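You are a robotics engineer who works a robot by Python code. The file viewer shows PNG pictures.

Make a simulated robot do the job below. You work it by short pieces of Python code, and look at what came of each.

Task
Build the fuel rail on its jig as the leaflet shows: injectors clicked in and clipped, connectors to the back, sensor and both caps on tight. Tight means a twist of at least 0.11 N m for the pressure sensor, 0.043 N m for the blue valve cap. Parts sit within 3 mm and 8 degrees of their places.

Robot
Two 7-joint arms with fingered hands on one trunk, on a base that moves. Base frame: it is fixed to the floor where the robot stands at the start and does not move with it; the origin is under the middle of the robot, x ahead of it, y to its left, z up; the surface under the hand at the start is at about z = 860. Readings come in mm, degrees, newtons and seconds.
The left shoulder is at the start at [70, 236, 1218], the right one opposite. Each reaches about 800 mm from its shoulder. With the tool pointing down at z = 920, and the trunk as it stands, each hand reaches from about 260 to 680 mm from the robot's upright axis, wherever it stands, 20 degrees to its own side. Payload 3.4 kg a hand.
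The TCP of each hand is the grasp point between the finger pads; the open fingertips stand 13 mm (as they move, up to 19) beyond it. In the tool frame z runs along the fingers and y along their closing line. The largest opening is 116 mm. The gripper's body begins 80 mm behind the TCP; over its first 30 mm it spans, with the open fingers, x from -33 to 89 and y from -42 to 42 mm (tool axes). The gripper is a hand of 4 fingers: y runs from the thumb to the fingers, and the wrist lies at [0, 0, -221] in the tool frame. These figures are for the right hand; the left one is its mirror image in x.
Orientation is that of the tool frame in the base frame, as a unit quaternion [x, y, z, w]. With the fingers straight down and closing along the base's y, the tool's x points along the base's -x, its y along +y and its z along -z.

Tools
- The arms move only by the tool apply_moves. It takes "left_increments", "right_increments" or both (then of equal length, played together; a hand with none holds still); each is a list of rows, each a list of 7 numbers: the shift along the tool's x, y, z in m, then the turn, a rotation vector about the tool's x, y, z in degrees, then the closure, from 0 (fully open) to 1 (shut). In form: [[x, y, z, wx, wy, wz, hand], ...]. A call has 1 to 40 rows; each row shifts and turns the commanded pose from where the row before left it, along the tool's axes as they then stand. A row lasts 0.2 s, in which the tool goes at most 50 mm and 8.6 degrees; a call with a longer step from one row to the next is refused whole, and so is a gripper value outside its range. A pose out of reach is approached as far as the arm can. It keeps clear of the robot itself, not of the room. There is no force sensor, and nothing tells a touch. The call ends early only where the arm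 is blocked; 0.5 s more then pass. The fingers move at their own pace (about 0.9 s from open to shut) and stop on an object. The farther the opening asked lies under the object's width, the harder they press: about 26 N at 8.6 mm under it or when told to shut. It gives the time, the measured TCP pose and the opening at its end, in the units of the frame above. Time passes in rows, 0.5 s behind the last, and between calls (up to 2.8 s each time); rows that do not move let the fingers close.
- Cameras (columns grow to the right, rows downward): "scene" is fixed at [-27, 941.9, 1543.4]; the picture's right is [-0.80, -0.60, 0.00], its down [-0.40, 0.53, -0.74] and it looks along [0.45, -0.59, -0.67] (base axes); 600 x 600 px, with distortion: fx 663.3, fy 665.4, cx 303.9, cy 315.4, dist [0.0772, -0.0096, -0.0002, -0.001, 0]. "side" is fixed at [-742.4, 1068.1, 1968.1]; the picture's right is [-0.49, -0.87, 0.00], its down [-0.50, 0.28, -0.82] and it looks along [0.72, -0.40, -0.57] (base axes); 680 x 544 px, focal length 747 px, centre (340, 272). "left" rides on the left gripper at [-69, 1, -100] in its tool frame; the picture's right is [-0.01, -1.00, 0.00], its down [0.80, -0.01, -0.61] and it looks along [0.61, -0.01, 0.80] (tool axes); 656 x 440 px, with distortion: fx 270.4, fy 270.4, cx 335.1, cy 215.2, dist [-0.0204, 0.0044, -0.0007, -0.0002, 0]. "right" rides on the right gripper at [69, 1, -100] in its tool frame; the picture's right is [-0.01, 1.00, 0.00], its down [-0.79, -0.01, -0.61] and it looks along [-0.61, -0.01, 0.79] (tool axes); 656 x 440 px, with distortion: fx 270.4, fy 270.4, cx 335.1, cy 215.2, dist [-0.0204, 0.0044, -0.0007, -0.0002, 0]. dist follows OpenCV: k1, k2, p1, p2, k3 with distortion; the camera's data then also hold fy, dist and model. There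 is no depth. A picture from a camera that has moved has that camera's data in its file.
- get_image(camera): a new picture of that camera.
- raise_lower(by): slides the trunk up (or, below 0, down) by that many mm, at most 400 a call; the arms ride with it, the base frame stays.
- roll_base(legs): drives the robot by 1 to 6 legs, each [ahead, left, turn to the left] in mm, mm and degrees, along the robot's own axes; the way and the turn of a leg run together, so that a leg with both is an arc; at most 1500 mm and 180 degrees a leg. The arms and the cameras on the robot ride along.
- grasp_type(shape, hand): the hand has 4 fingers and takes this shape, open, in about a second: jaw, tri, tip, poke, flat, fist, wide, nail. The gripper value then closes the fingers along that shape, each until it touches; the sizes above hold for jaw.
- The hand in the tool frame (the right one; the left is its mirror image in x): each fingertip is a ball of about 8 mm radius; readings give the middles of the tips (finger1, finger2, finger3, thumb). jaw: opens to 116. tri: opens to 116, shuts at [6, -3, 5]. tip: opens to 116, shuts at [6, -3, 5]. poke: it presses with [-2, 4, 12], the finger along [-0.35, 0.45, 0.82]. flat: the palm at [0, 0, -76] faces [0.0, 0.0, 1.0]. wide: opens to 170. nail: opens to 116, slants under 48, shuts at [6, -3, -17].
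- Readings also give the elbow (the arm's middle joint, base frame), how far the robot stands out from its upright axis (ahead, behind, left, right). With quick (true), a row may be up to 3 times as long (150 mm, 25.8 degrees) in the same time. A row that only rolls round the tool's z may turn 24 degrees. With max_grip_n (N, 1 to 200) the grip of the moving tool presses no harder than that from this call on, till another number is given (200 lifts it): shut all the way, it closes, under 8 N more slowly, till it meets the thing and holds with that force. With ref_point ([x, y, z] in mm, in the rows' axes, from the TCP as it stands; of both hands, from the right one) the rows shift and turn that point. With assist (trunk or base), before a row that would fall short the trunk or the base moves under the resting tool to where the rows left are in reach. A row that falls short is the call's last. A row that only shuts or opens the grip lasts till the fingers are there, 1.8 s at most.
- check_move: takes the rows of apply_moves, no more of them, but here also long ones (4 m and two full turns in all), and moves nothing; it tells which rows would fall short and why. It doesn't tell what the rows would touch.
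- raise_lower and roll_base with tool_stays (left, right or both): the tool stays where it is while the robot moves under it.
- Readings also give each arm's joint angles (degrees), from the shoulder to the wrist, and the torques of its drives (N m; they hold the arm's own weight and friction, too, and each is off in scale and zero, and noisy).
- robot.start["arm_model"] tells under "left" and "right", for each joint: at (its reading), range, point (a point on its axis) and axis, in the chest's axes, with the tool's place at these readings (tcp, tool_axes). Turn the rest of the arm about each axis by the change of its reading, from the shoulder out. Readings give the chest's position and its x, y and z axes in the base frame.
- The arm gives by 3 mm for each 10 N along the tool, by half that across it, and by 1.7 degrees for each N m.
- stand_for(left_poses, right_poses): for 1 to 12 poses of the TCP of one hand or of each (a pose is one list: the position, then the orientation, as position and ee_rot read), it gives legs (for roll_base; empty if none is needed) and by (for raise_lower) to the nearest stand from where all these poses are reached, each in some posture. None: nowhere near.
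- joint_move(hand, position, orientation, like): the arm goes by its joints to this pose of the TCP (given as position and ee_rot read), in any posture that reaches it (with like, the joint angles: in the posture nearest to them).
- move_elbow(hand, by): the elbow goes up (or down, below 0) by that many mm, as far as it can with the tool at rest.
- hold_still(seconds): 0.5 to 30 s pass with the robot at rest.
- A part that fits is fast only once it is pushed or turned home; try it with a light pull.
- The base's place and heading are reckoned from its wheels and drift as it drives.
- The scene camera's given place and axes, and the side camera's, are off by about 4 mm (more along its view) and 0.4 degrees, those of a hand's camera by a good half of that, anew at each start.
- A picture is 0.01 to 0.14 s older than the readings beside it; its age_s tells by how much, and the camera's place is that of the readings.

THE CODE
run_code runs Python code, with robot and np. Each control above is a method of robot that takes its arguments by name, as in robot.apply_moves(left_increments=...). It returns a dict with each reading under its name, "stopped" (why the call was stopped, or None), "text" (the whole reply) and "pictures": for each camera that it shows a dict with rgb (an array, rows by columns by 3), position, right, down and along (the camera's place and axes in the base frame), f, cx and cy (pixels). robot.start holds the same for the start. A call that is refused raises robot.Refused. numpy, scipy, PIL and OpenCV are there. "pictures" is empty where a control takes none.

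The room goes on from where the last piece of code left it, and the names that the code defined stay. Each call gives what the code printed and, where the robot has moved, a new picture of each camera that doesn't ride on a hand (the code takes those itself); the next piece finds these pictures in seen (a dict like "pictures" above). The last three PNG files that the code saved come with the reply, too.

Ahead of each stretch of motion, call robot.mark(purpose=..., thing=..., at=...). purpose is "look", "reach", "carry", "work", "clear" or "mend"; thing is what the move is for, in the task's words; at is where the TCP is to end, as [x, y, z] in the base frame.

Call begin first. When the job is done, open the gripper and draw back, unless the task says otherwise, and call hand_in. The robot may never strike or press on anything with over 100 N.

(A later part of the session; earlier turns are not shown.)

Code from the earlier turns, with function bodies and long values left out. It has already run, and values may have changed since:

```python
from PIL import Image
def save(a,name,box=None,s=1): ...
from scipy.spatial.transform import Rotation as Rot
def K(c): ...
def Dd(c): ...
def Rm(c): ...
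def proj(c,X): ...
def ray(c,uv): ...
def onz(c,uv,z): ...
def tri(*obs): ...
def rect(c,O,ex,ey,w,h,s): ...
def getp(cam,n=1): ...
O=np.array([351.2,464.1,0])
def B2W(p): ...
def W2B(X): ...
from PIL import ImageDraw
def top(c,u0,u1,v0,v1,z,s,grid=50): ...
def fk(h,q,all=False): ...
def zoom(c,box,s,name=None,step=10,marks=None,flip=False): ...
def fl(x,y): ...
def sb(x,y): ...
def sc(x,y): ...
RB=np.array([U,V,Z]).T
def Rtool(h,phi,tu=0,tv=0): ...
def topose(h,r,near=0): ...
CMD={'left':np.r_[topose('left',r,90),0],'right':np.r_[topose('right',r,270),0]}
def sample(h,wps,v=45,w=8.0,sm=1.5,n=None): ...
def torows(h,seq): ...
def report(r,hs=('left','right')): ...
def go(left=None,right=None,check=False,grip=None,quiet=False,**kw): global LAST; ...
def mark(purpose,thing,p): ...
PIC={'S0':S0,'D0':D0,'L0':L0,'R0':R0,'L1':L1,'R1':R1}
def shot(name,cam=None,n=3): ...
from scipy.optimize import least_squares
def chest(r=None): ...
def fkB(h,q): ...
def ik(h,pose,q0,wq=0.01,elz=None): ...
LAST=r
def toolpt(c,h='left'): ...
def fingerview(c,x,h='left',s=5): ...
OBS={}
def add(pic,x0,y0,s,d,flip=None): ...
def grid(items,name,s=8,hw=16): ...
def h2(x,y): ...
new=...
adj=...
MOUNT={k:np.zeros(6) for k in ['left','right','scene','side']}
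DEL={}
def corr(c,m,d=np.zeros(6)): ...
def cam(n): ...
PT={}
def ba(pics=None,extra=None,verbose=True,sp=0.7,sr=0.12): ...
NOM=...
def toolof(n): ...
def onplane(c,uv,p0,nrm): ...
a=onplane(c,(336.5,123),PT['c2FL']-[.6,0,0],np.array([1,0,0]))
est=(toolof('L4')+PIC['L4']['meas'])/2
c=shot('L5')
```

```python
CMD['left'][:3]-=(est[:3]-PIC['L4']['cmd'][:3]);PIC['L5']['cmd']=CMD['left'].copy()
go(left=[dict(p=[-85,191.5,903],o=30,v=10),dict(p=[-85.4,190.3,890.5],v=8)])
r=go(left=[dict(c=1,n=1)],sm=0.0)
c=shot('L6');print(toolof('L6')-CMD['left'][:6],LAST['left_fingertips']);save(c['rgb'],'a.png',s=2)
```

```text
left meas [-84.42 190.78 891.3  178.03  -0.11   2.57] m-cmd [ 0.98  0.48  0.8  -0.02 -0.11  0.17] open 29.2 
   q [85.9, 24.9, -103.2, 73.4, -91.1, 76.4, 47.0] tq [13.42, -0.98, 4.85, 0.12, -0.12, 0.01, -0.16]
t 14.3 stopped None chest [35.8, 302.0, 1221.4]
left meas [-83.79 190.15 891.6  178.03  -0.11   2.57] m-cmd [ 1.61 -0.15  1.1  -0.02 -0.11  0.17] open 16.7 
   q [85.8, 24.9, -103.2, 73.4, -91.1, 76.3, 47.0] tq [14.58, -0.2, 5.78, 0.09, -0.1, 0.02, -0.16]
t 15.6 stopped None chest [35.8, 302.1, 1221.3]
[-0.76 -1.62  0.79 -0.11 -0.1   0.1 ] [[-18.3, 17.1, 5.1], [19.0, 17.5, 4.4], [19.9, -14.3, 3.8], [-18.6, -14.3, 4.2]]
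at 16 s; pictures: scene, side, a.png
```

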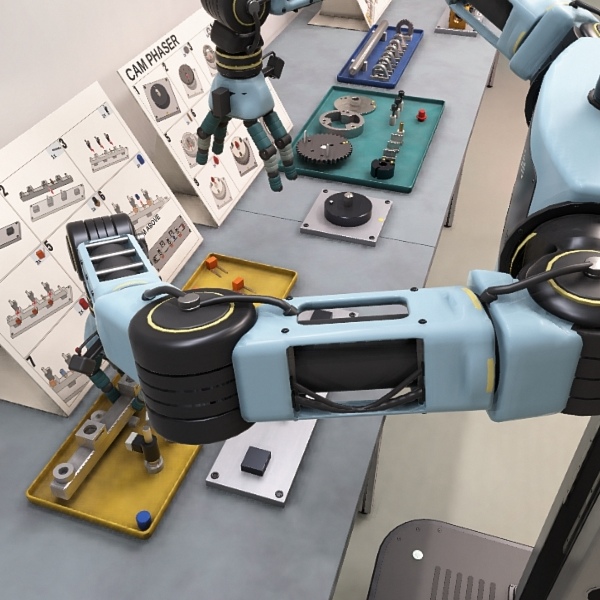

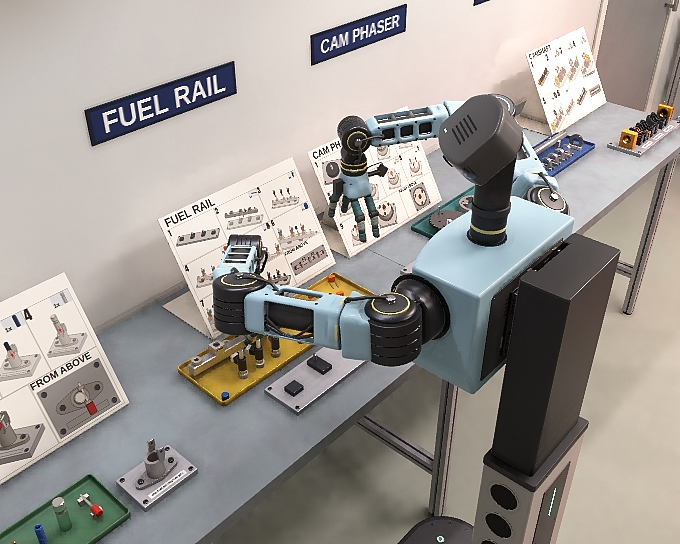

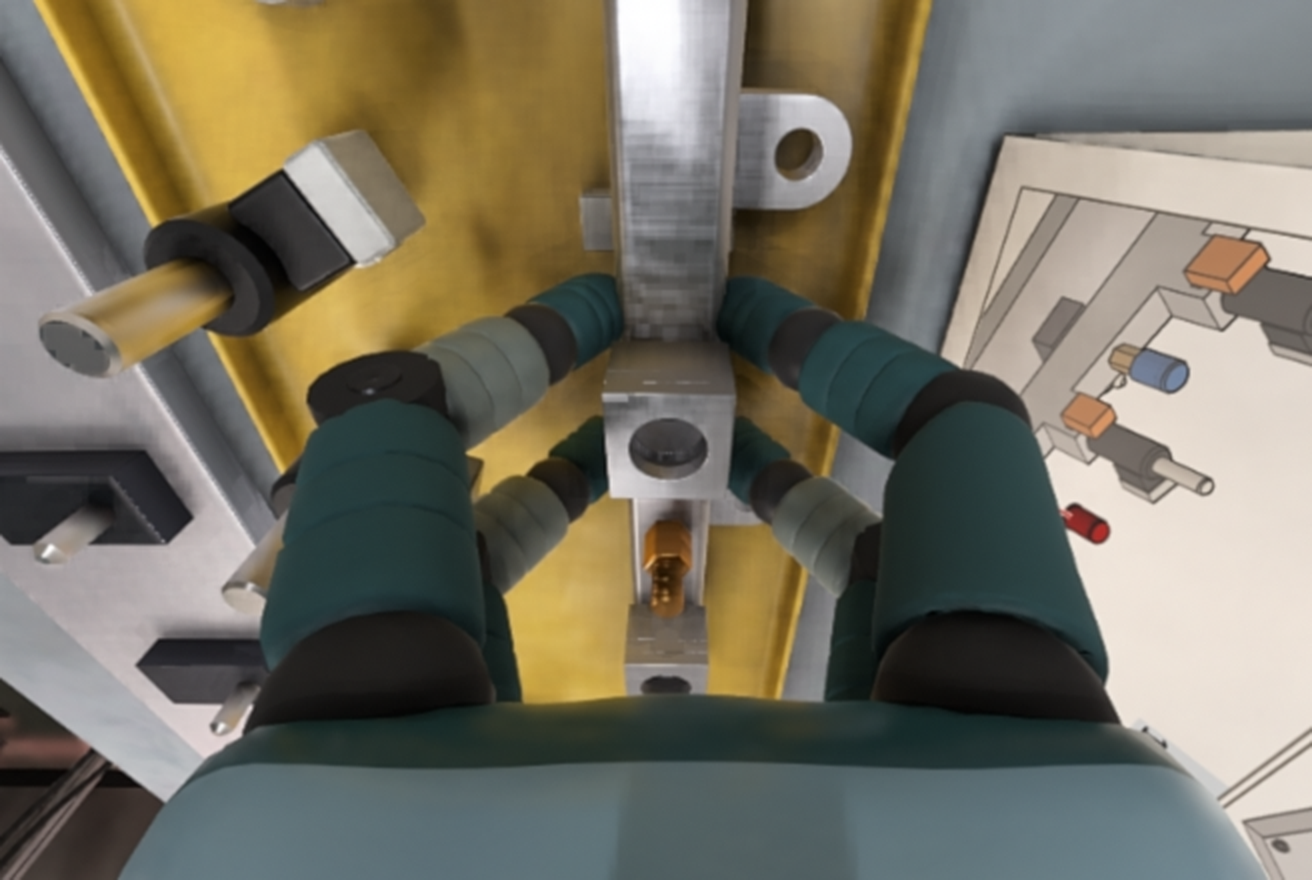

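```python
mark('carry','fuel rail',[2.4,-0.3,905])
go(left=[dict(d=[0,0.5,15],v=10),dict(p=[-85,191,945],t=[0,0],v=22)])
c=shot('L7');print(toolof('L7')-CMD['left'][:6],LAST['left_fingertips']);save(c['rgb'],'a.png',s=2)
```

```text
left meas [-84.36 190.97 945.2  178.03  -0.29   0.22] m-cmd [ 0.64 -0.03  0.2  -0.02 -0.29  0.22] open 16.7 
   q [92.6, 27.9, -102.4, 77.2, -85.2, 79.7, 46.3] tq [16.36, -0.75, 6.97, -0.28, 0.02, 0.14, -0.2]
t 17.1 stopped None chest [36.8, 302.4, 1215.0]
[-0.29  0.38  1.78 -0.04 -0.32  0.03] [[-18.3, 17.1, 5.1], [19.0, 17.5, 4.4], [19.9, -14.3, 3.8], [-18.6, -14.3, 4.2]]
at 17 s; pictures: scene, side, a.png
```

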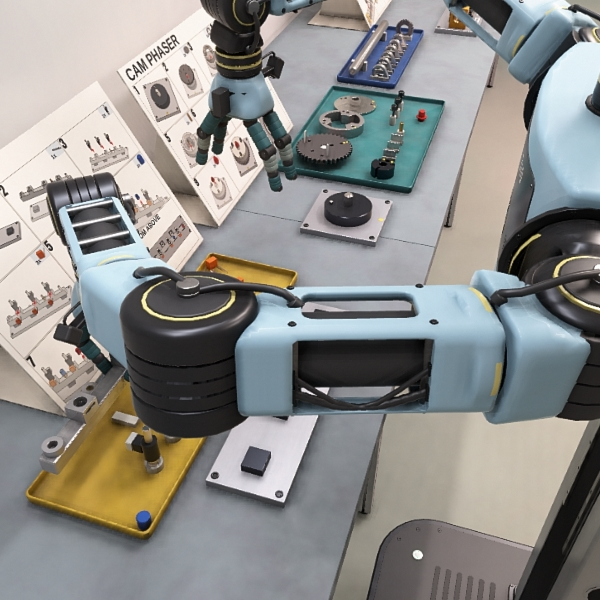

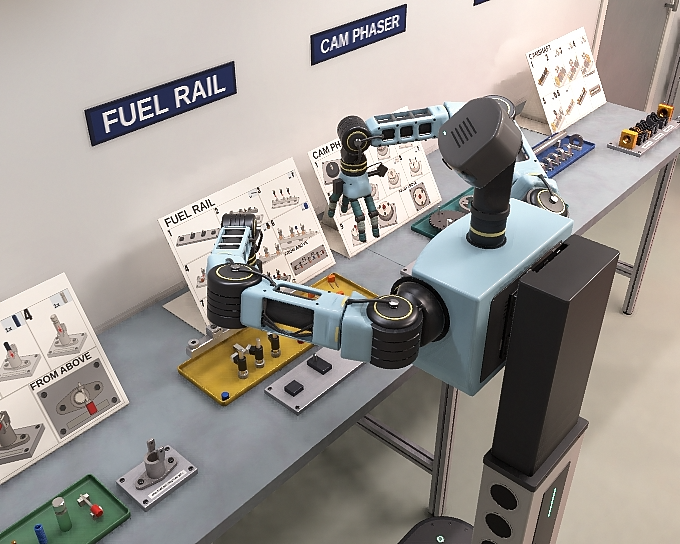

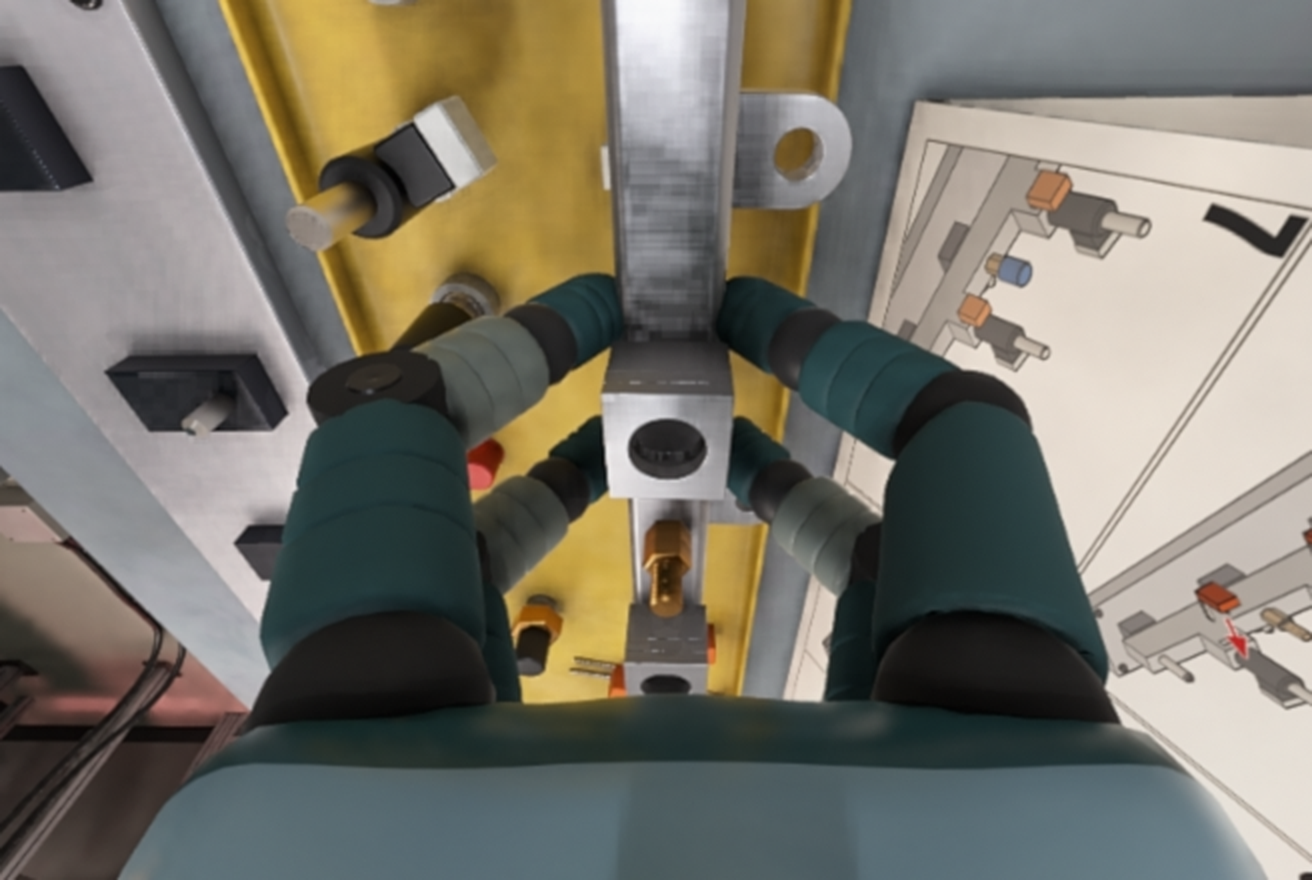

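```python
go(left=[dict(p=[-83,186,990],v=30),dict(p=[-5,15,990],phi=179.7,v=40),dict(p=[2.4,-0.3,965],v=25),dict(z=938,v=12)])
c=shot('L8');print(toolof('L8')-CMD['left'][:6]);save(c['rgb'],'a.png',s=2)
save(shot('R3')['rgb'],'b.png',s=2)
zoom(c,(290,20,450,180),8,'c.png')
```

```text
left meas [  3.07  -0.3  938.7  179.43  -0.16   0.03] m-cmd [ 0.67 -0.    0.7  -0.27 -0.16  0.03] open 16.7 
   q [93.2, 28.5, -104.2, 118.7, -93.8, 77.6, 89.5] tq [11.24, -0.08, 6.3, 1.04, -0.09, -0.04, -0.13]
t 19.9 stopped None chest [35.3, 301.9, 1220.3]
[ 2.54 -1.54 -0.76 -0.11 -0.15  0.05]
at 20 s; pictures: scene, side, a.png, b.png, c.png
```

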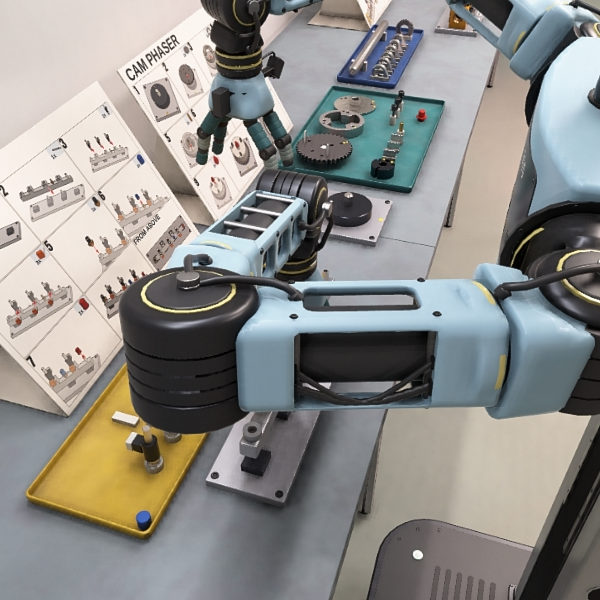

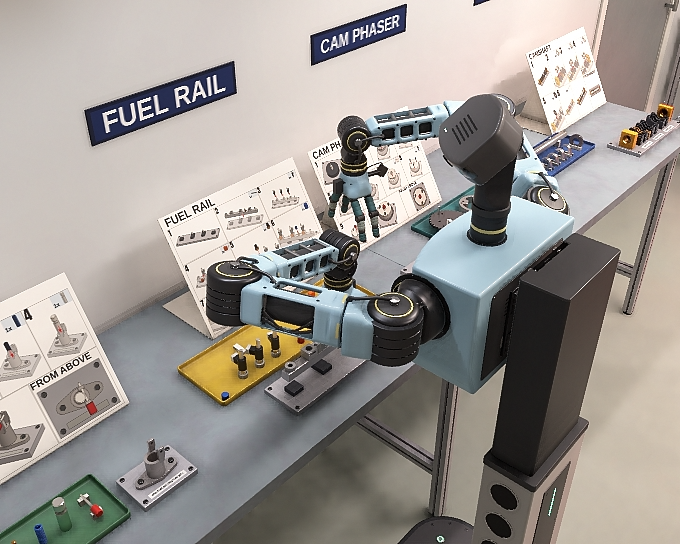

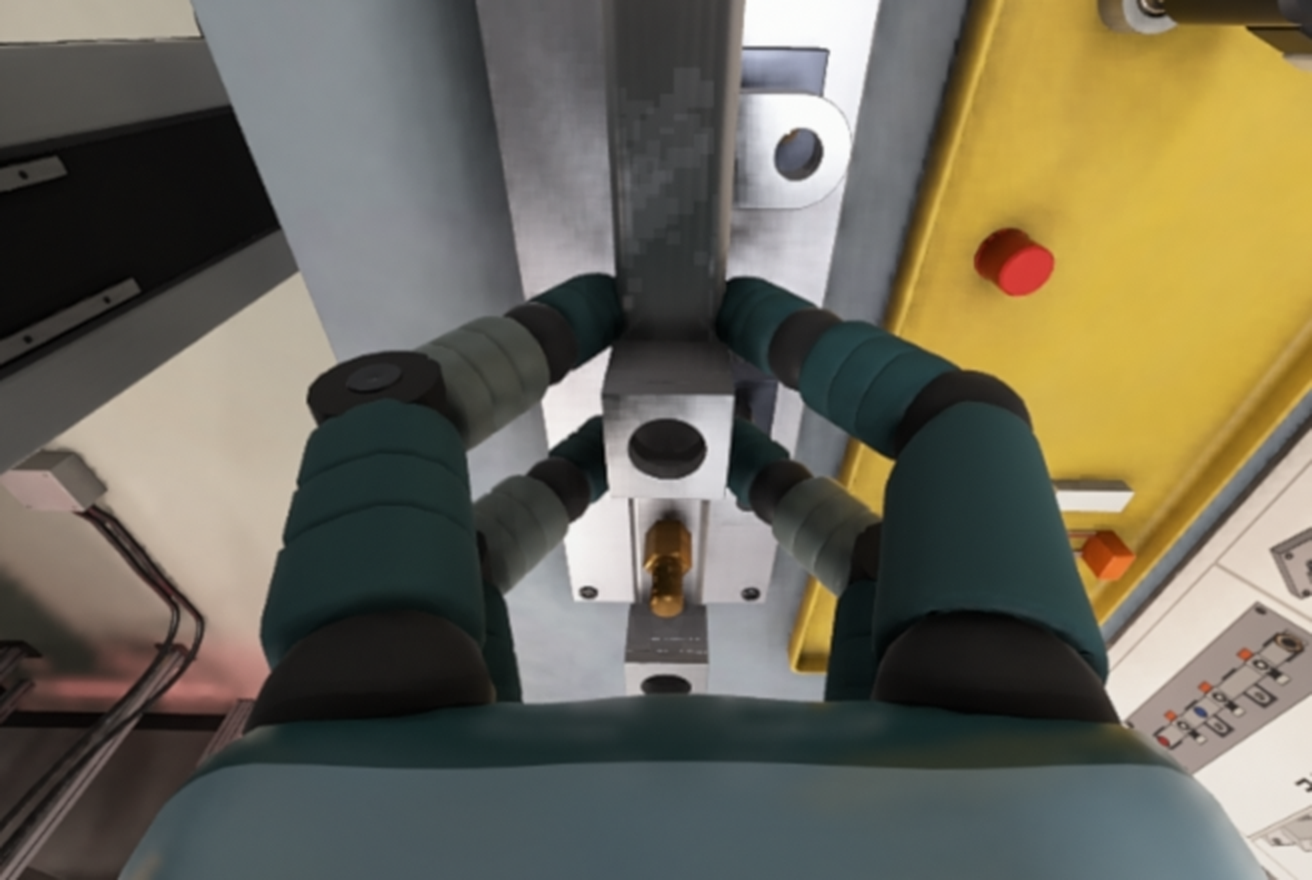

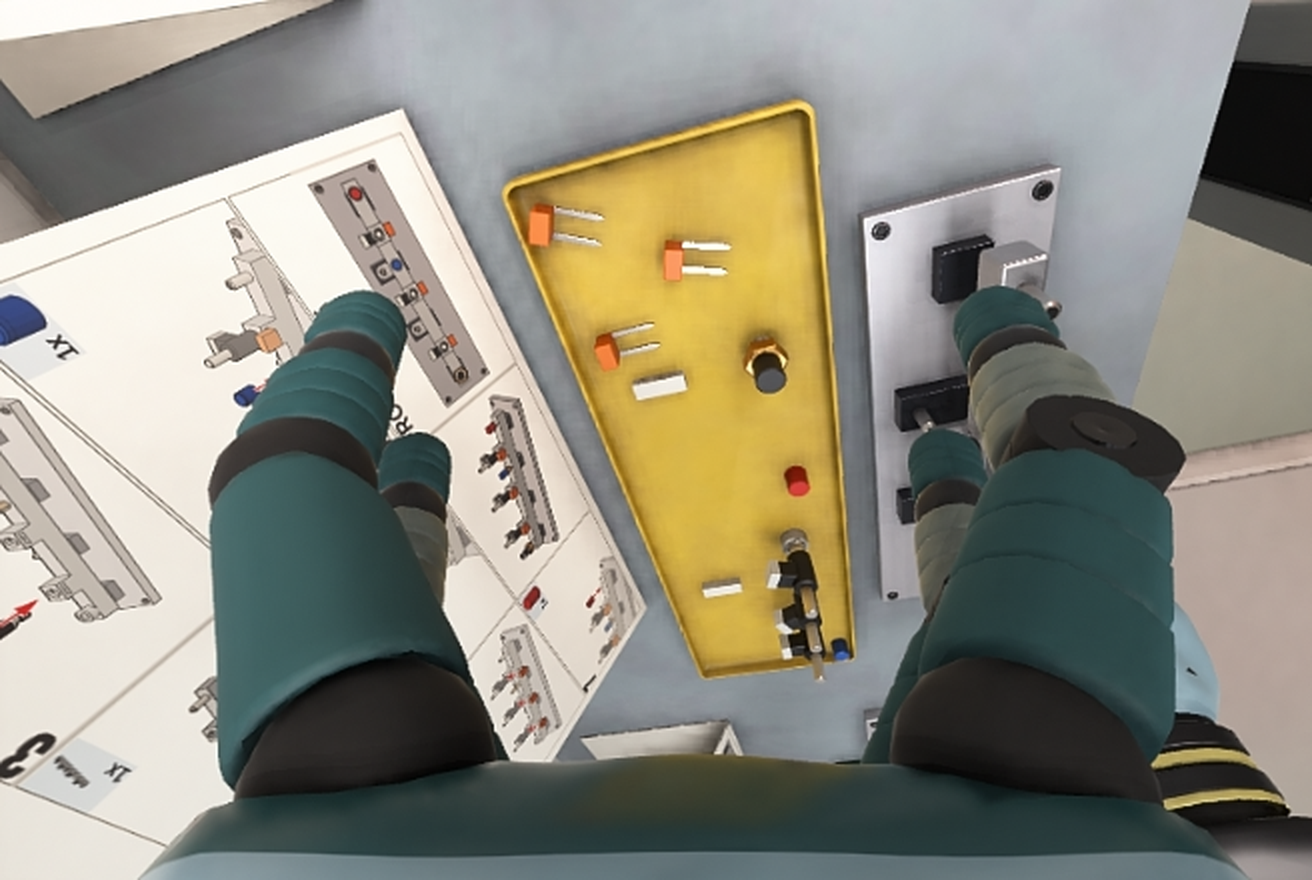

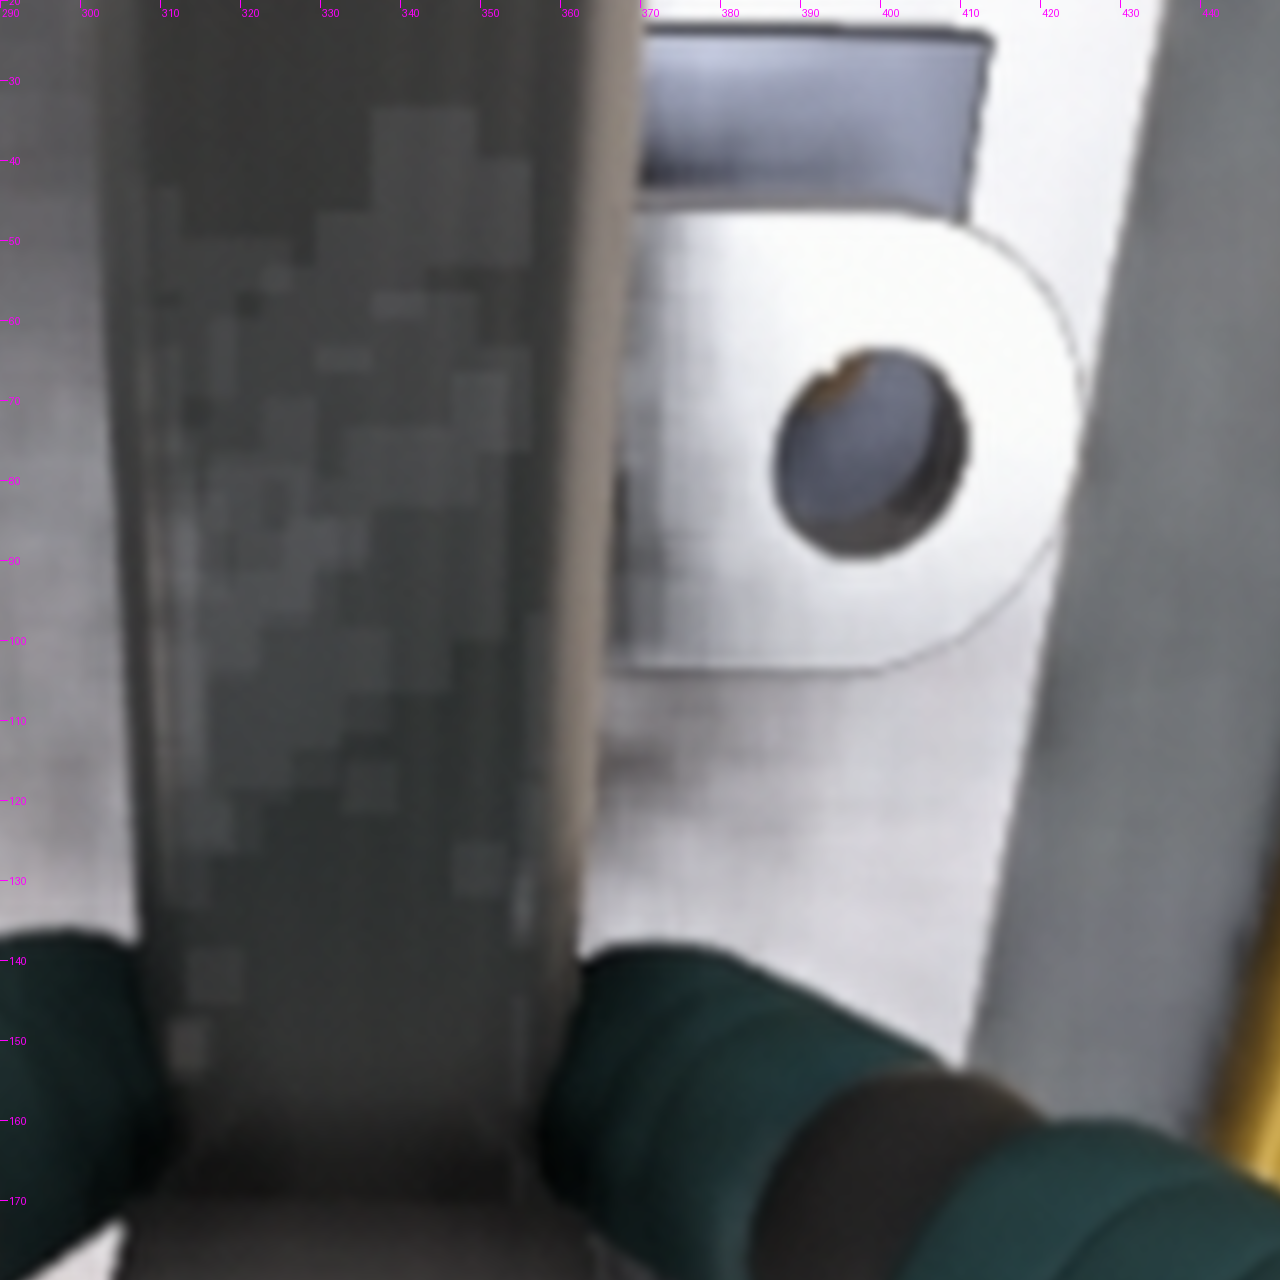

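```python
def multi(items,name):
    ims=[zoom(PIC[p],b,s,step=10) for p,b,s in items]
    for im,(p,b,s) in zip(ims,items): print(p,b,s,im.size)
    W=sum(i.width for i in ims);H=max(i.height for i in ims);G=Image.new('RGB',(W,H));x=0
    for im in ims: G.paste(im,(x,0));x+=im.width
    G.save(name)
multi([('L6',(0,215,140,375),5),('L7',(40,160,160,300),5)],'a.png')
multi([('L5',(0,195,135,335),5),('L8',(275,180,395,360),6)],'b.png')
multi([('L5',(285,35,415,325),4),('L6',(295,35,435,355),4)],'c.png')
```

```text
L6 (0, 215, 140, 375) 5 (700, 800)
L7 (40, 160, 160, 300) 5 (600, 700)
L5 (0, 195, 135, 335) 5 (675, 700)
L8 (275, 180, 395, 360) 6 (720, 1080)
L5 (285, 35, 415, 325) 4 (520, 1160)
L6 (295, 35, 435, 355) 4 (560, 1280)
at 20 s; pictures: a.png, b.png, c.png
```

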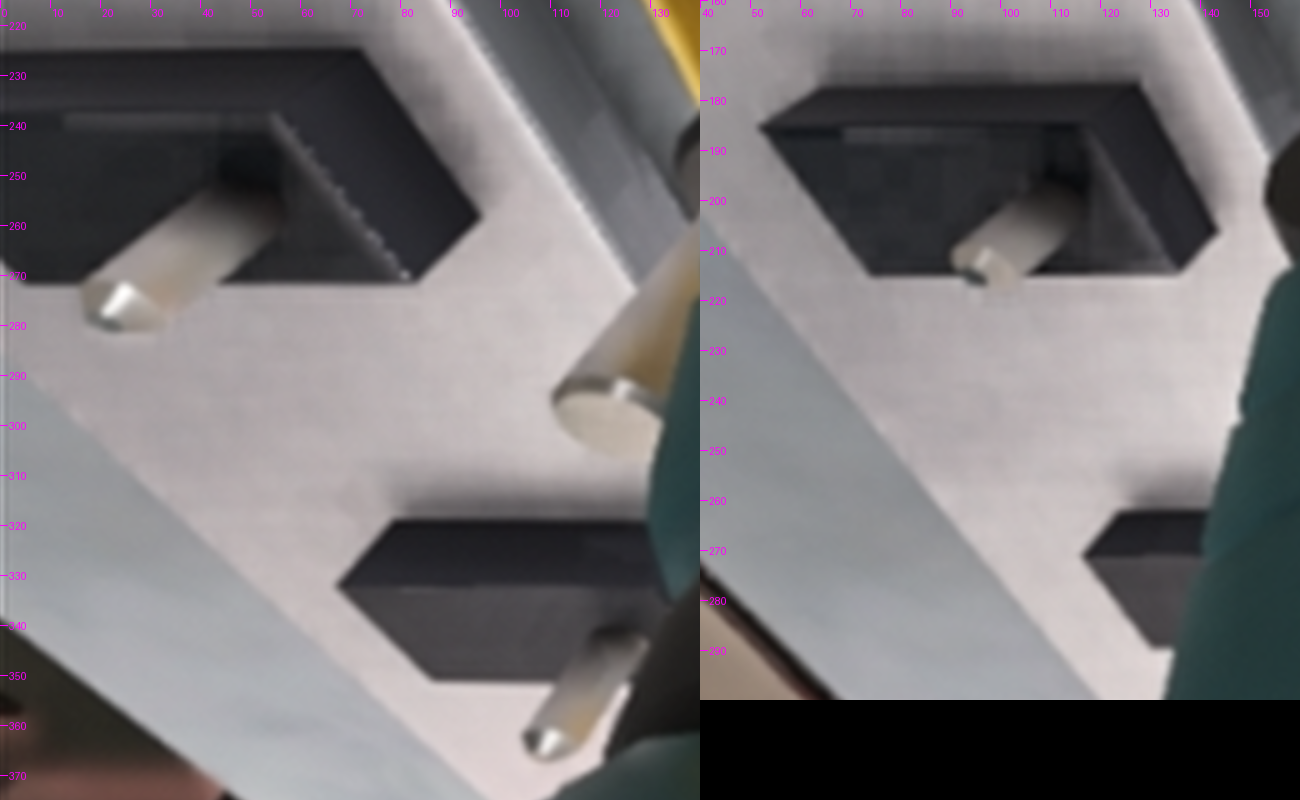

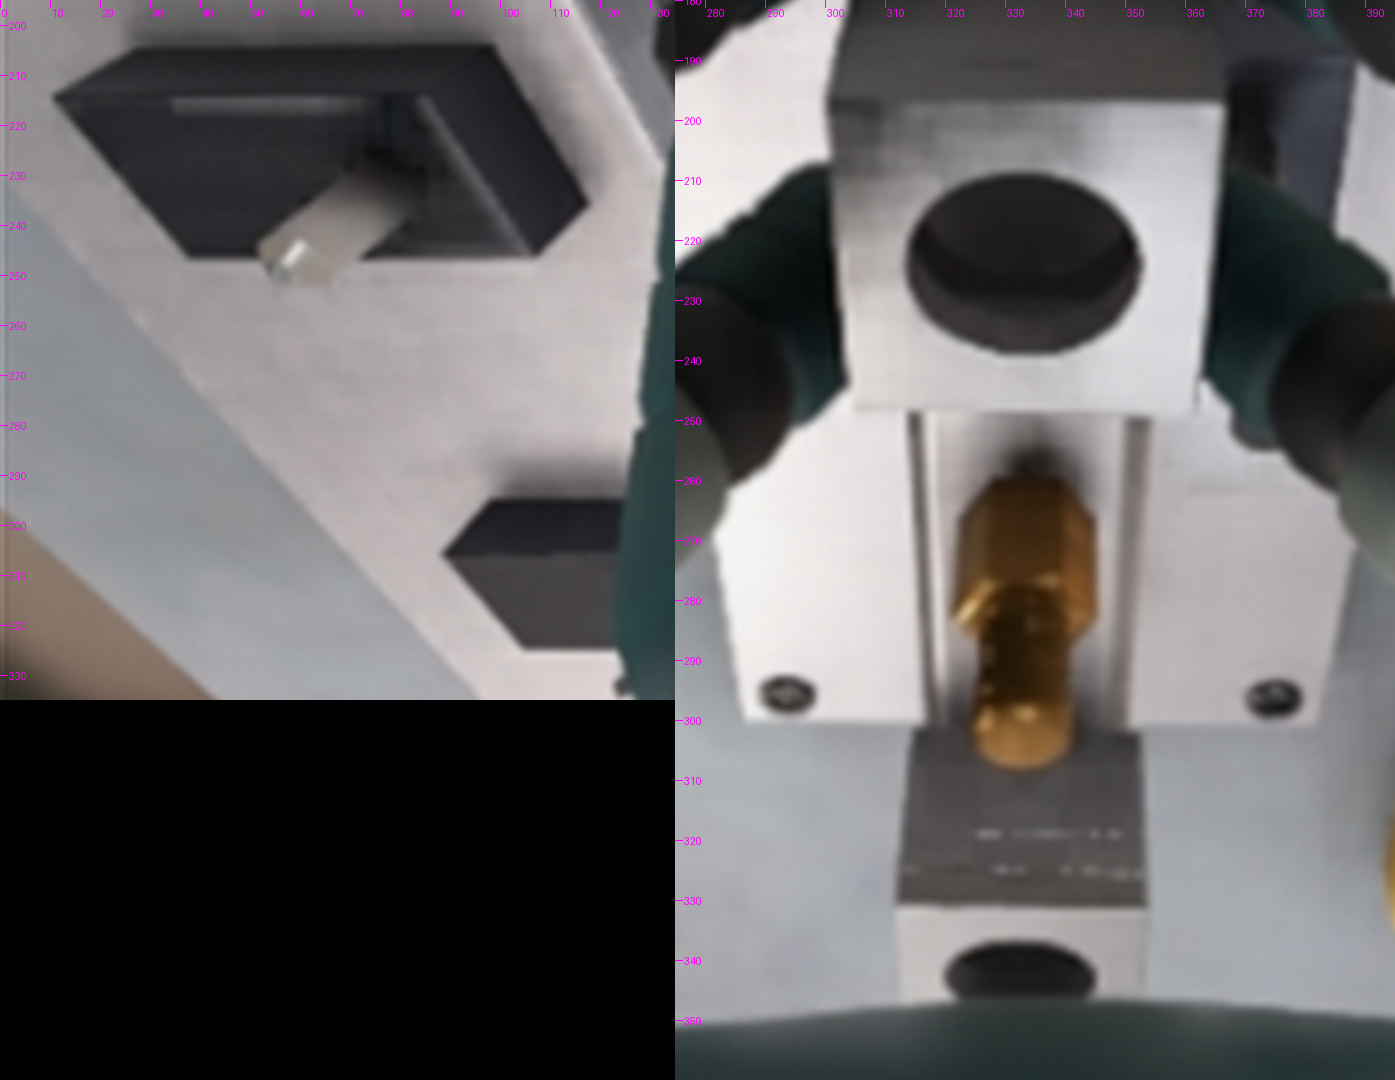

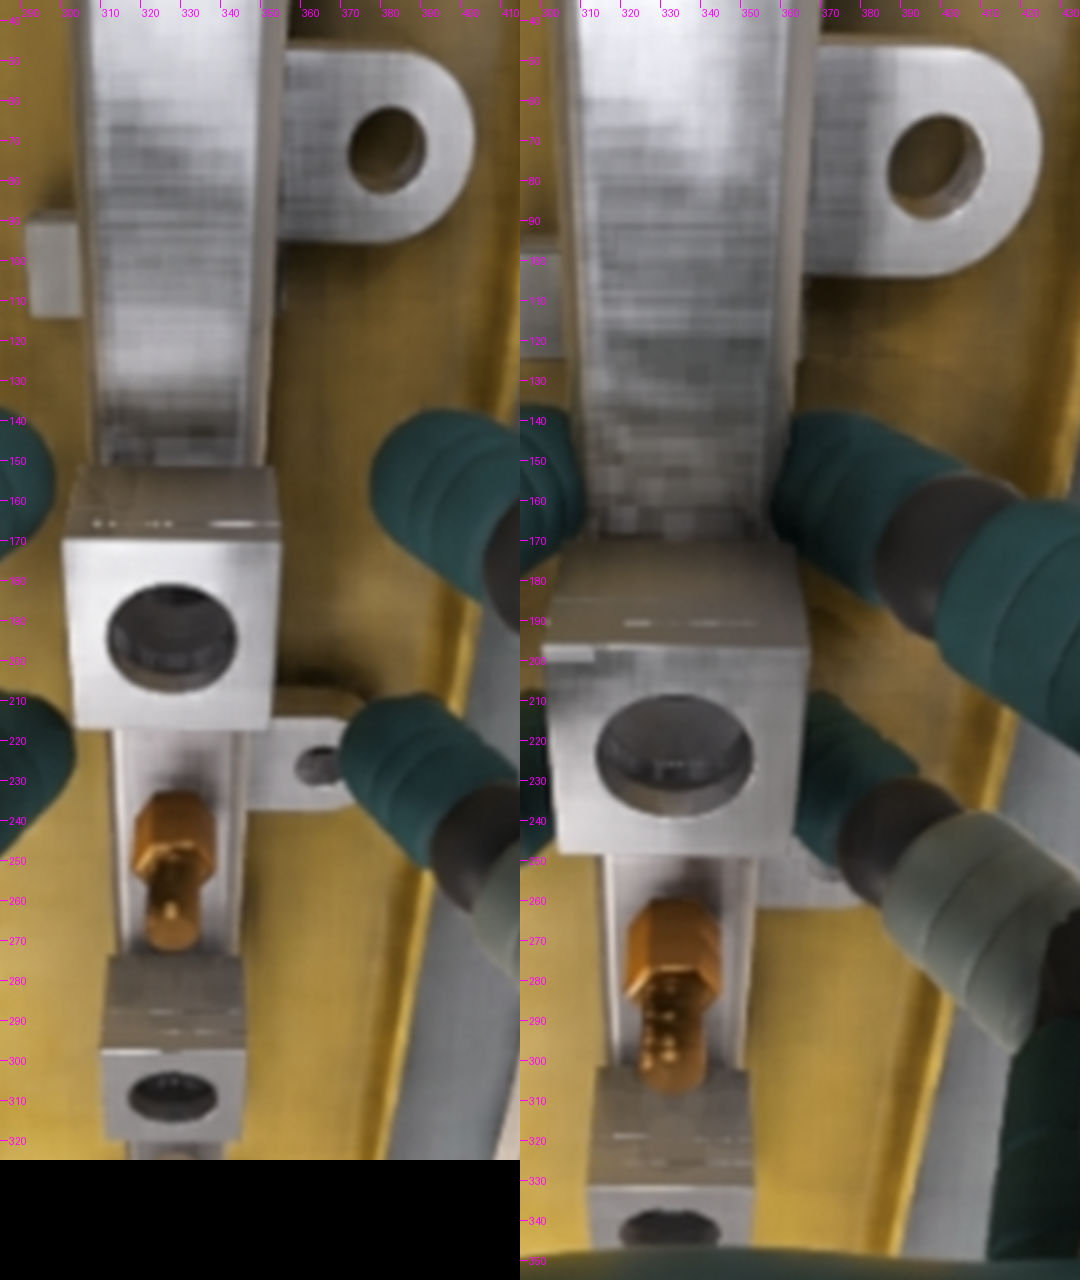

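```python
add('L6',0,215,5,dict(b2BL=(272,116),b2BR=(416,282),b2FR=(22,283),b2BLb=(362,47),b2BRb=(482,216),b3FL=(336,585),b3FR=(432,680),b3FLb=(393,520),pinL=(113,317),pinR=(546,750)))
add('L7',40,160,5,dict(b2FL=(58,127),b2FR=(170,276),b2BL=(383,124),b2BR=(479,274),b2BLb=(438,83),b2BRb=(519,231),b2FLb=(124,88),b3FL=(381,555),b3FR=(451,647),b3FLb=(421,511),pinL=(282,276)))
add('L5',0,195,5,dict(b2FL=(51,97),b2FR=(188,258),b2BL=(424,94),b2BR=(537,257),b2BLb=(492,44),b2BRb=(590,205),b2FLb=(135,48),b3FL=(441,553),b3FR=(523,649),b3FLb=(492,499),pinL=(287,272)))
add('L5',285,35,4,dict(earL=(387,150),cup2=(172,638),c2FL=(63,540),c2BL=(281,541),c2FR=(76,728),c2BR=(271,729),valve=(172,931),cup3=(173,1097),st1=(26,223),st2=(30,317)))
add('L8',275,180,6,dict(sFR=(112,695),sBR=(599,698)));add('L8',290,20,8,dict(b2BL=(991,42)))
OBS['L8']['red']=h2(1024.5,268.5);OBS['L5']['inj2']=h2(205,285);OBS['L6']['inj2']=h2(74,347);OBS['L7']['inj2']=h2(308,226)
for k,xy in dict(b2BL=sc(840,980),b2FL=sc(793,1075),b3FL=sc(948,765)).items(): pass
OBS['R2'].update(dict(b3BR=h2(902,401),b3BL=h2(901,431)))
ba(verbose=['pinL','pinR','b2BL','b2BR','b2FL','b2FR','b3FL','b3FR','sBL','sFL','sBR','sFR','earL','earR','cup1','cup2','cup3','b2BLb','valve','inj2'])
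def fitpose(c,model,obs,x0=np.zeros(6),ctr=None,pri=None):
    ks=list(obs);Mo=np.array([model[k] for k in ks]);ctr=Mo.mean(0) if ctr is None else ctr;uv=np.array([obs[k] for k in ks])
    T=lambda x,X:(X-ctr)@Rot.from_rotvec(np.radians(x[3:])).as_matrix().T+ctr+x[:3]
    f=lambda x:np.r_[(proj(c,O+T(x,Mo)@RB.T)-uv).ravel()/.3,[] if pri is None else (x-x0)/pri]
    s=least_squares(f,x0);print('fit',s.x,'rms px',np.sqrt(np.mean((s.fun[:2*len(ks)]*.3)**2)))
    return lambda X:T(s.x,np.asarray(X))
o={k:(275+X/6,180+Y/6) for k,(X,Y) in dict(cup2=(349,263),c2FL=(153,101),c2BL=(551,103),c2FR=(178,411),c2BR=(523,413),valve=(347,740),cup3=(346,978)).items()};o['earL']=(290+871/8,20+453/8)
Tm=fitpose(cam('L8'),PT,o,np.array([87,-190,47,0,-2.4,1.7]),ctr=PT['cup2'])
for k in ['earL','earR','cup1','cup2','cup3']: print(k,Tm(PT[k]))
print(toolof('L8'),CMD['left'])
```

```text
left [-1.75  2.82  0.92 -0.06  0.42 -0.12] +- [0.84 1.12 1.24 0.12 0.12 0.12]
right [-1.08 -1.62  1.2  -0.06  0.02 -0.24] +- [1.16 1.21 1.36 0.13 0.15 0.13]
scene [-3.95 -6.66 -9.31 -0.16  0.65 -0.07] +- [2.3  2.32 2.29 0.14 0.14 0.14]
L4 rms 0.34 [-0.76  0.79  0.13 -0.04  0.05  0.01] [('pinL', [0.2, 1.9])]
L3 rms 0.18 [-0.31  0.18 -0.07 -0.08  0.14 -0.08] []
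L2 rms 0.22 [-0.59  0.61 -0.24 -0.    0.12  0.02] []
R1 rms 0.25 [-0.18 -0.29 -0.32 -0.02  0.    0.01] [('c2FL', [-0.1, 0.9]), ('c2FR', [-0.2, 1.1])]
S0 rms 0.21  []
R2 rms 0.19 [-0.09  0.19  0.09  0.02 -0.    0.04] []
L6 rms 0.11 [ 1.5  -0.22 -0.48  0.01 -0.01  0.14] []
L7 rms 0.26 [-0.2  -0.32 -0.81  0.18 -0.12 -0.09] [('b2BL', [0.9, 0.0])]
L5 rms 0.18 [ 0.42 -1.38  0.72 -0.04 -0.14  0.07] []
L8 rms 0.17 [ 0.07  0.42  0.79  0.06 -0.09  0.01] []
earL [-131.4  214.4  881.4] [0.9 0.8 1.7]
cup2 [-85.  188.9 912.2] [0.8 0.8 1.6]
earR [-39.5 211.5 877.5] [0.9 0.8 1.6]
valve [-39.1 187.3 913.8] [1.1 0.8 1.7]
inj2 [-120.3  118.3  936.6] [0.9 0.9 1.5]
cup3 [  6.1 185.9 908.2] [0.9 0.8 1.6]
pinL [-42.7  23.3 898.9] [0.9 1.  1.6]
cup1 [-175.7  191.9  916. ] [0.9 0.9 1.6]
sBL [-163.1   41.   872. ] [1.  1.  1.7]
sFL [-163.3  -41.3  871. ] [1.1 1.4 2. ]
sBR [168.7  39.4 872.5] [1.1 1.1 1.7]
sFR [168.2 -42.5 872.4] [1.1 1.2 1.7]
pinR [ 49.8  22.6 898.3] [1.  1.  1.6]
b2BL [-56.4  35.  882.3] [0.9 1.  1.6]
b2BR [-27.9  33.4 880. ] [1.3 1.6 1.9]
b2FR [-29.  -15.3 880.6] [1.3 1.9 1.9]
b2BLb [-55.   32.7 867.9] [1.2 1.6 2. ]
b3FL [ 37.2 -16.5 879.9] [2.  2.2 2. ]
b3FR [ 63.6 -15.9 880.4] [2.4 2.3 2.1]
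b2FL [-55.7 -16.2 879.9] [1.5 2.8 2.4]
fit [  89.27 -192.     46.57    0.71   -2.31    1.79] rms px 0.26169217932122124
earL [-41.6   21.38 926.39]
earR [ 50.44  21.4  926.18]
cup1 [-86.57  -2.94 958.92]
cup2 [  4.26  -3.13 958.79]
cup3 [ 95.48  -3.18 958.4 ]
[  4.51  -1.46 938.   179.59  -0.05   0.07] [  2.4  -0.3 938.  179.7   0.    0.    1. ]
at 20 s; pictures: none, as the robot has not moved
```

```python
go(left=[dict(d=[-0.7,1.4,-8],dphi=-0.3,t=[-0.3,-0.1],v=8),dict(d=[0,0,-8],v=5)])
c=shot('L9');print(toolof('L9')-CMD['left'][:6])
def circ(p,r,n=40,ax=None):
    a=np.linspace(0,2*np.pi,n);X=np.stack([r*np.cos(a),r*np.sin(a),0*a],-1)
    if ax is not None: X=X@np.asarray(ax).T
    return np.asarray(p)+X
def pj(c,X): return proj(c,O+np.asarray(X,float)@RB.T)
cc=cam('L9')
zoom(c,(350,5,450,115),10,'a.png',marks=[pj(cc,PT['pinL']),pj(cc,circ(PT['pinL']-[0,0,2],3.7)),pj(cc,PT['b2BL'])])
save(c['rgb'],'b.png',s=2)
```

```text
left meas [  1.21   1.07 923.2  179.43  -0.13   0.19] m-cmd [-0.49 -0.03  1.2   0.03  0.17  0.29] open 16.8 
   q [91.7, 28.5, -105.6, 117.8, -95.8, 76.3, 89.1] tq [11.19, -0.26, 6.33, 1.21, -0.09, 0.01, -0.15]
t 21.4 stopped None chest [35.2, 301.9, 1220.3]
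[-1.11 -0.65  1.    0.11  0.19  0.18]
at 21 s; pictures: scene, side, a.png, b.png
```

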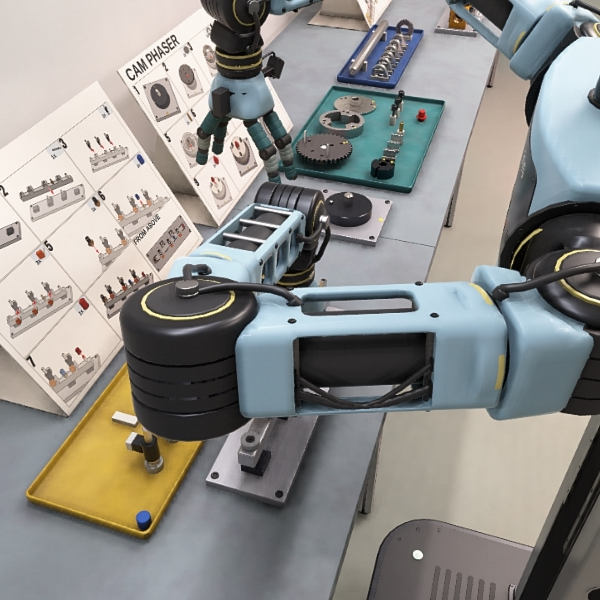

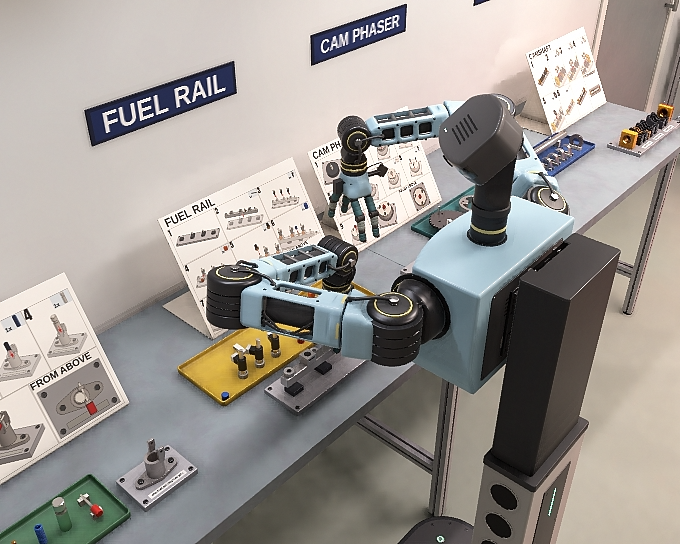

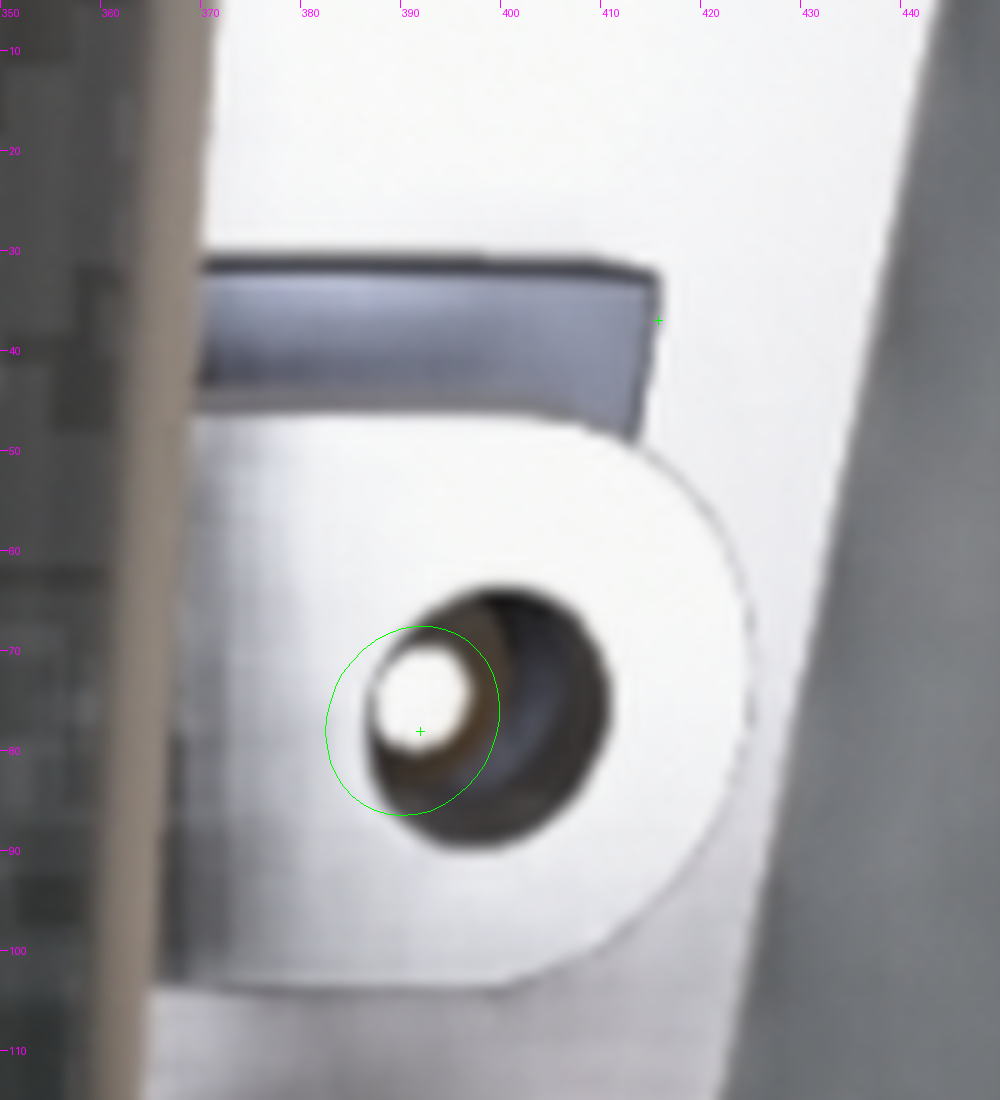

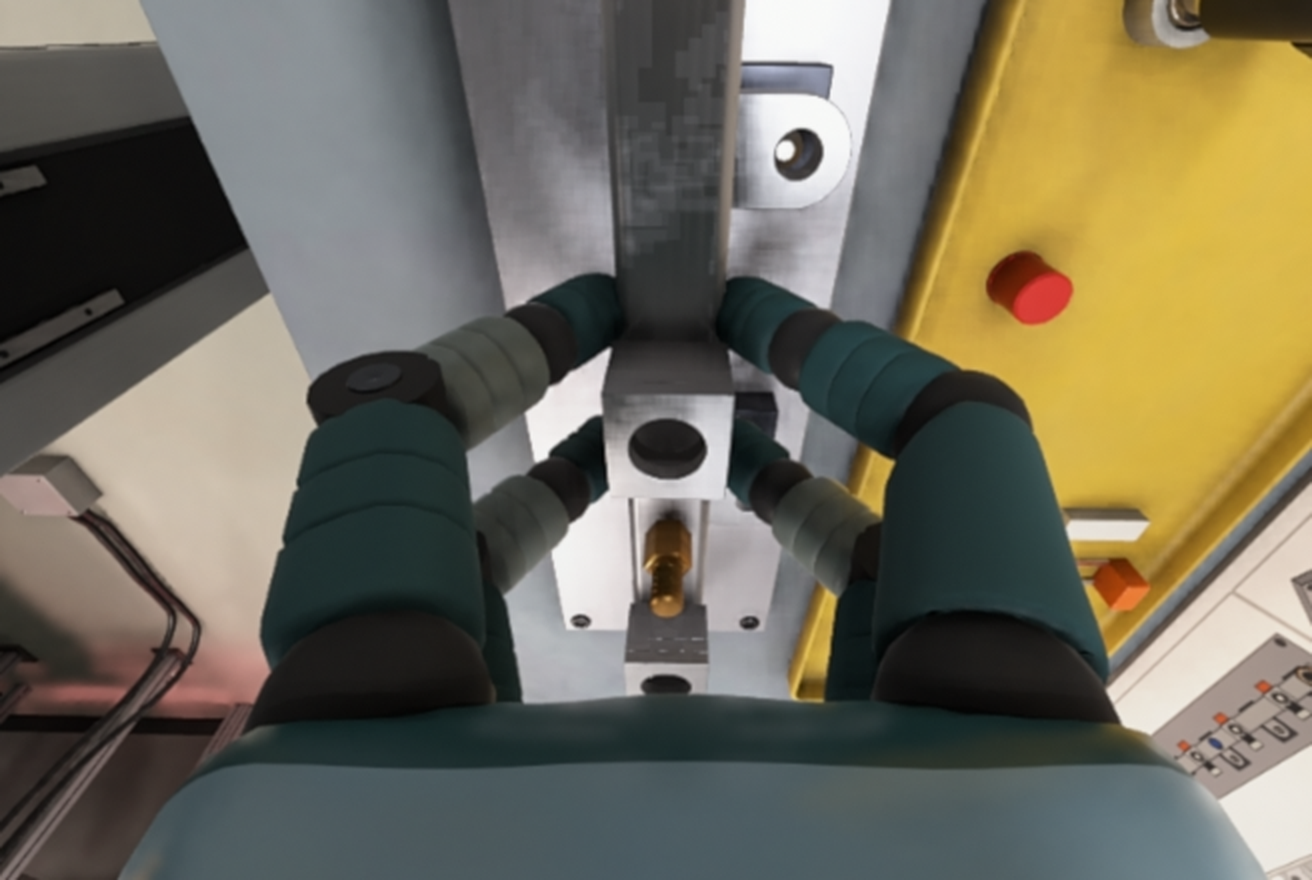

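```python
OBS['L9']=dict(pinL=(392.2,74.6),b2BL=(415.5,33),red=h2(1040,294),sFR=h2(579.5,621.5),sBR=h2(748.5,622.5))
ba(verbose=['pinL','pinR'])
Tm=fitpose(cam('L9'),PT,o,np.array([87,-190,32,0,-2.4,1.7]),ctr=PT['cup2'])
for k in ['earL','earR','cup2']: print(k,Tm(PT[k]))
print(toolof('L9')-CMD['left'][:6])
```

```text
left [-1.86  2.83  0.96 -0.04  0.42 -0.06] +- [0.84 1.11 1.24 0.12 0.11 0.12]
right [-0.71 -1.68  1.22 -0.05 -0.   -0.19] +- [1.15 1.2  1.34 0.13 0.15 0.13]
scene [-4.81 -6.68 -9.13 -0.18  0.71 -0.04] +- [2.24 2.32 2.16 0.14 0.13 0.14]
L4 rms 0.37 [-0.84  0.83  0.13 -0.02  0.05  0.  ] [('pinL', [0.2, 2.1])]
L3 rms 0.18 [-0.35  0.24 -0.12 -0.09  0.16 -0.1 ] []
L2 rms 0.23 [-0.51  0.73 -0.29  0.    0.14  0.01] []
R1 rms 0.25 [-0.23 -0.32 -0.38 -0.03  0.01  0.  ] [('c2FL', [-0.1, 0.9]), ('c2FR', [-0.2, 1.1])]
S0 rms 0.23  []
R2 rms 0.18 [-0.16  0.24  0.13  0.03  0.    0.03] []
L6 rms 0.12 [ 1.47 -0.09 -0.42  0.    0.01  0.14] []
L7 rms 0.23 [-0.27 -0.24 -0.8   0.19 -0.12 -0.09] [('b2BL', [0.8, -0.0])]
L5 rms 0.17 [ 0.38 -1.27  0.75 -0.04 -0.12  0.08] []
L8 rms 0.07 [-0.07  0.85  0.79  0.03 -0.05 -0.01] []
L9 rms 0.26 [ 0.41 -1.   -0.    0.03 -0.12  0.03] []
pinL [-43.   23.4 899. ] [0.9 0.9 1.5]
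pinR [ 49.4  22.4 898.2] [1.  1.  1.6]
fit [  86.59 -189.79   31.54    0.78   -2.33    1.74] rms px 0.261968290789601
earL [-44.39  23.59 911.46]
earR [ 47.63  23.45 911.17]
cup2 [  1.41  -1.04 943.8 ]
[-0.01 -0.34  1.01  0.14  0.31  0.17]
at 21 s; pictures: none, as the robot has not moved
```

```python
go(left=[dict(d=[1.2,-0.4,-2],dphi=-0.3,v=2.5),dict(z=912,v=3),dict(z=901,v=4)])
c=shot('L10');print(toolof('L10')-CMD['left'][:6])
save(c['rgb'],'b.png',s=2);zoom(c,(350,5,450,115),8,'a.png')
```

```text
left meas [  4.18   0.48 905.7  179.18  -0.19  -0.13] m-cmd [ 1.28 -0.22  4.7   0.08  0.11 -0.03] open 16.8 
   q [90.4, 27.4, -107.8, 116.4, -97.7, 74.1, 88.9] tq [9.44, -1.46, 4.98, 0.8, -0.17, -0.58, -0.22]
t 23.1 stopped None chest [34.5, 301.5, 1221.0]
[-1.26 -0.89  4.03  0.02  0.18  0.16]
at 23 s; pictures: scene, side, b.png, a.png
```

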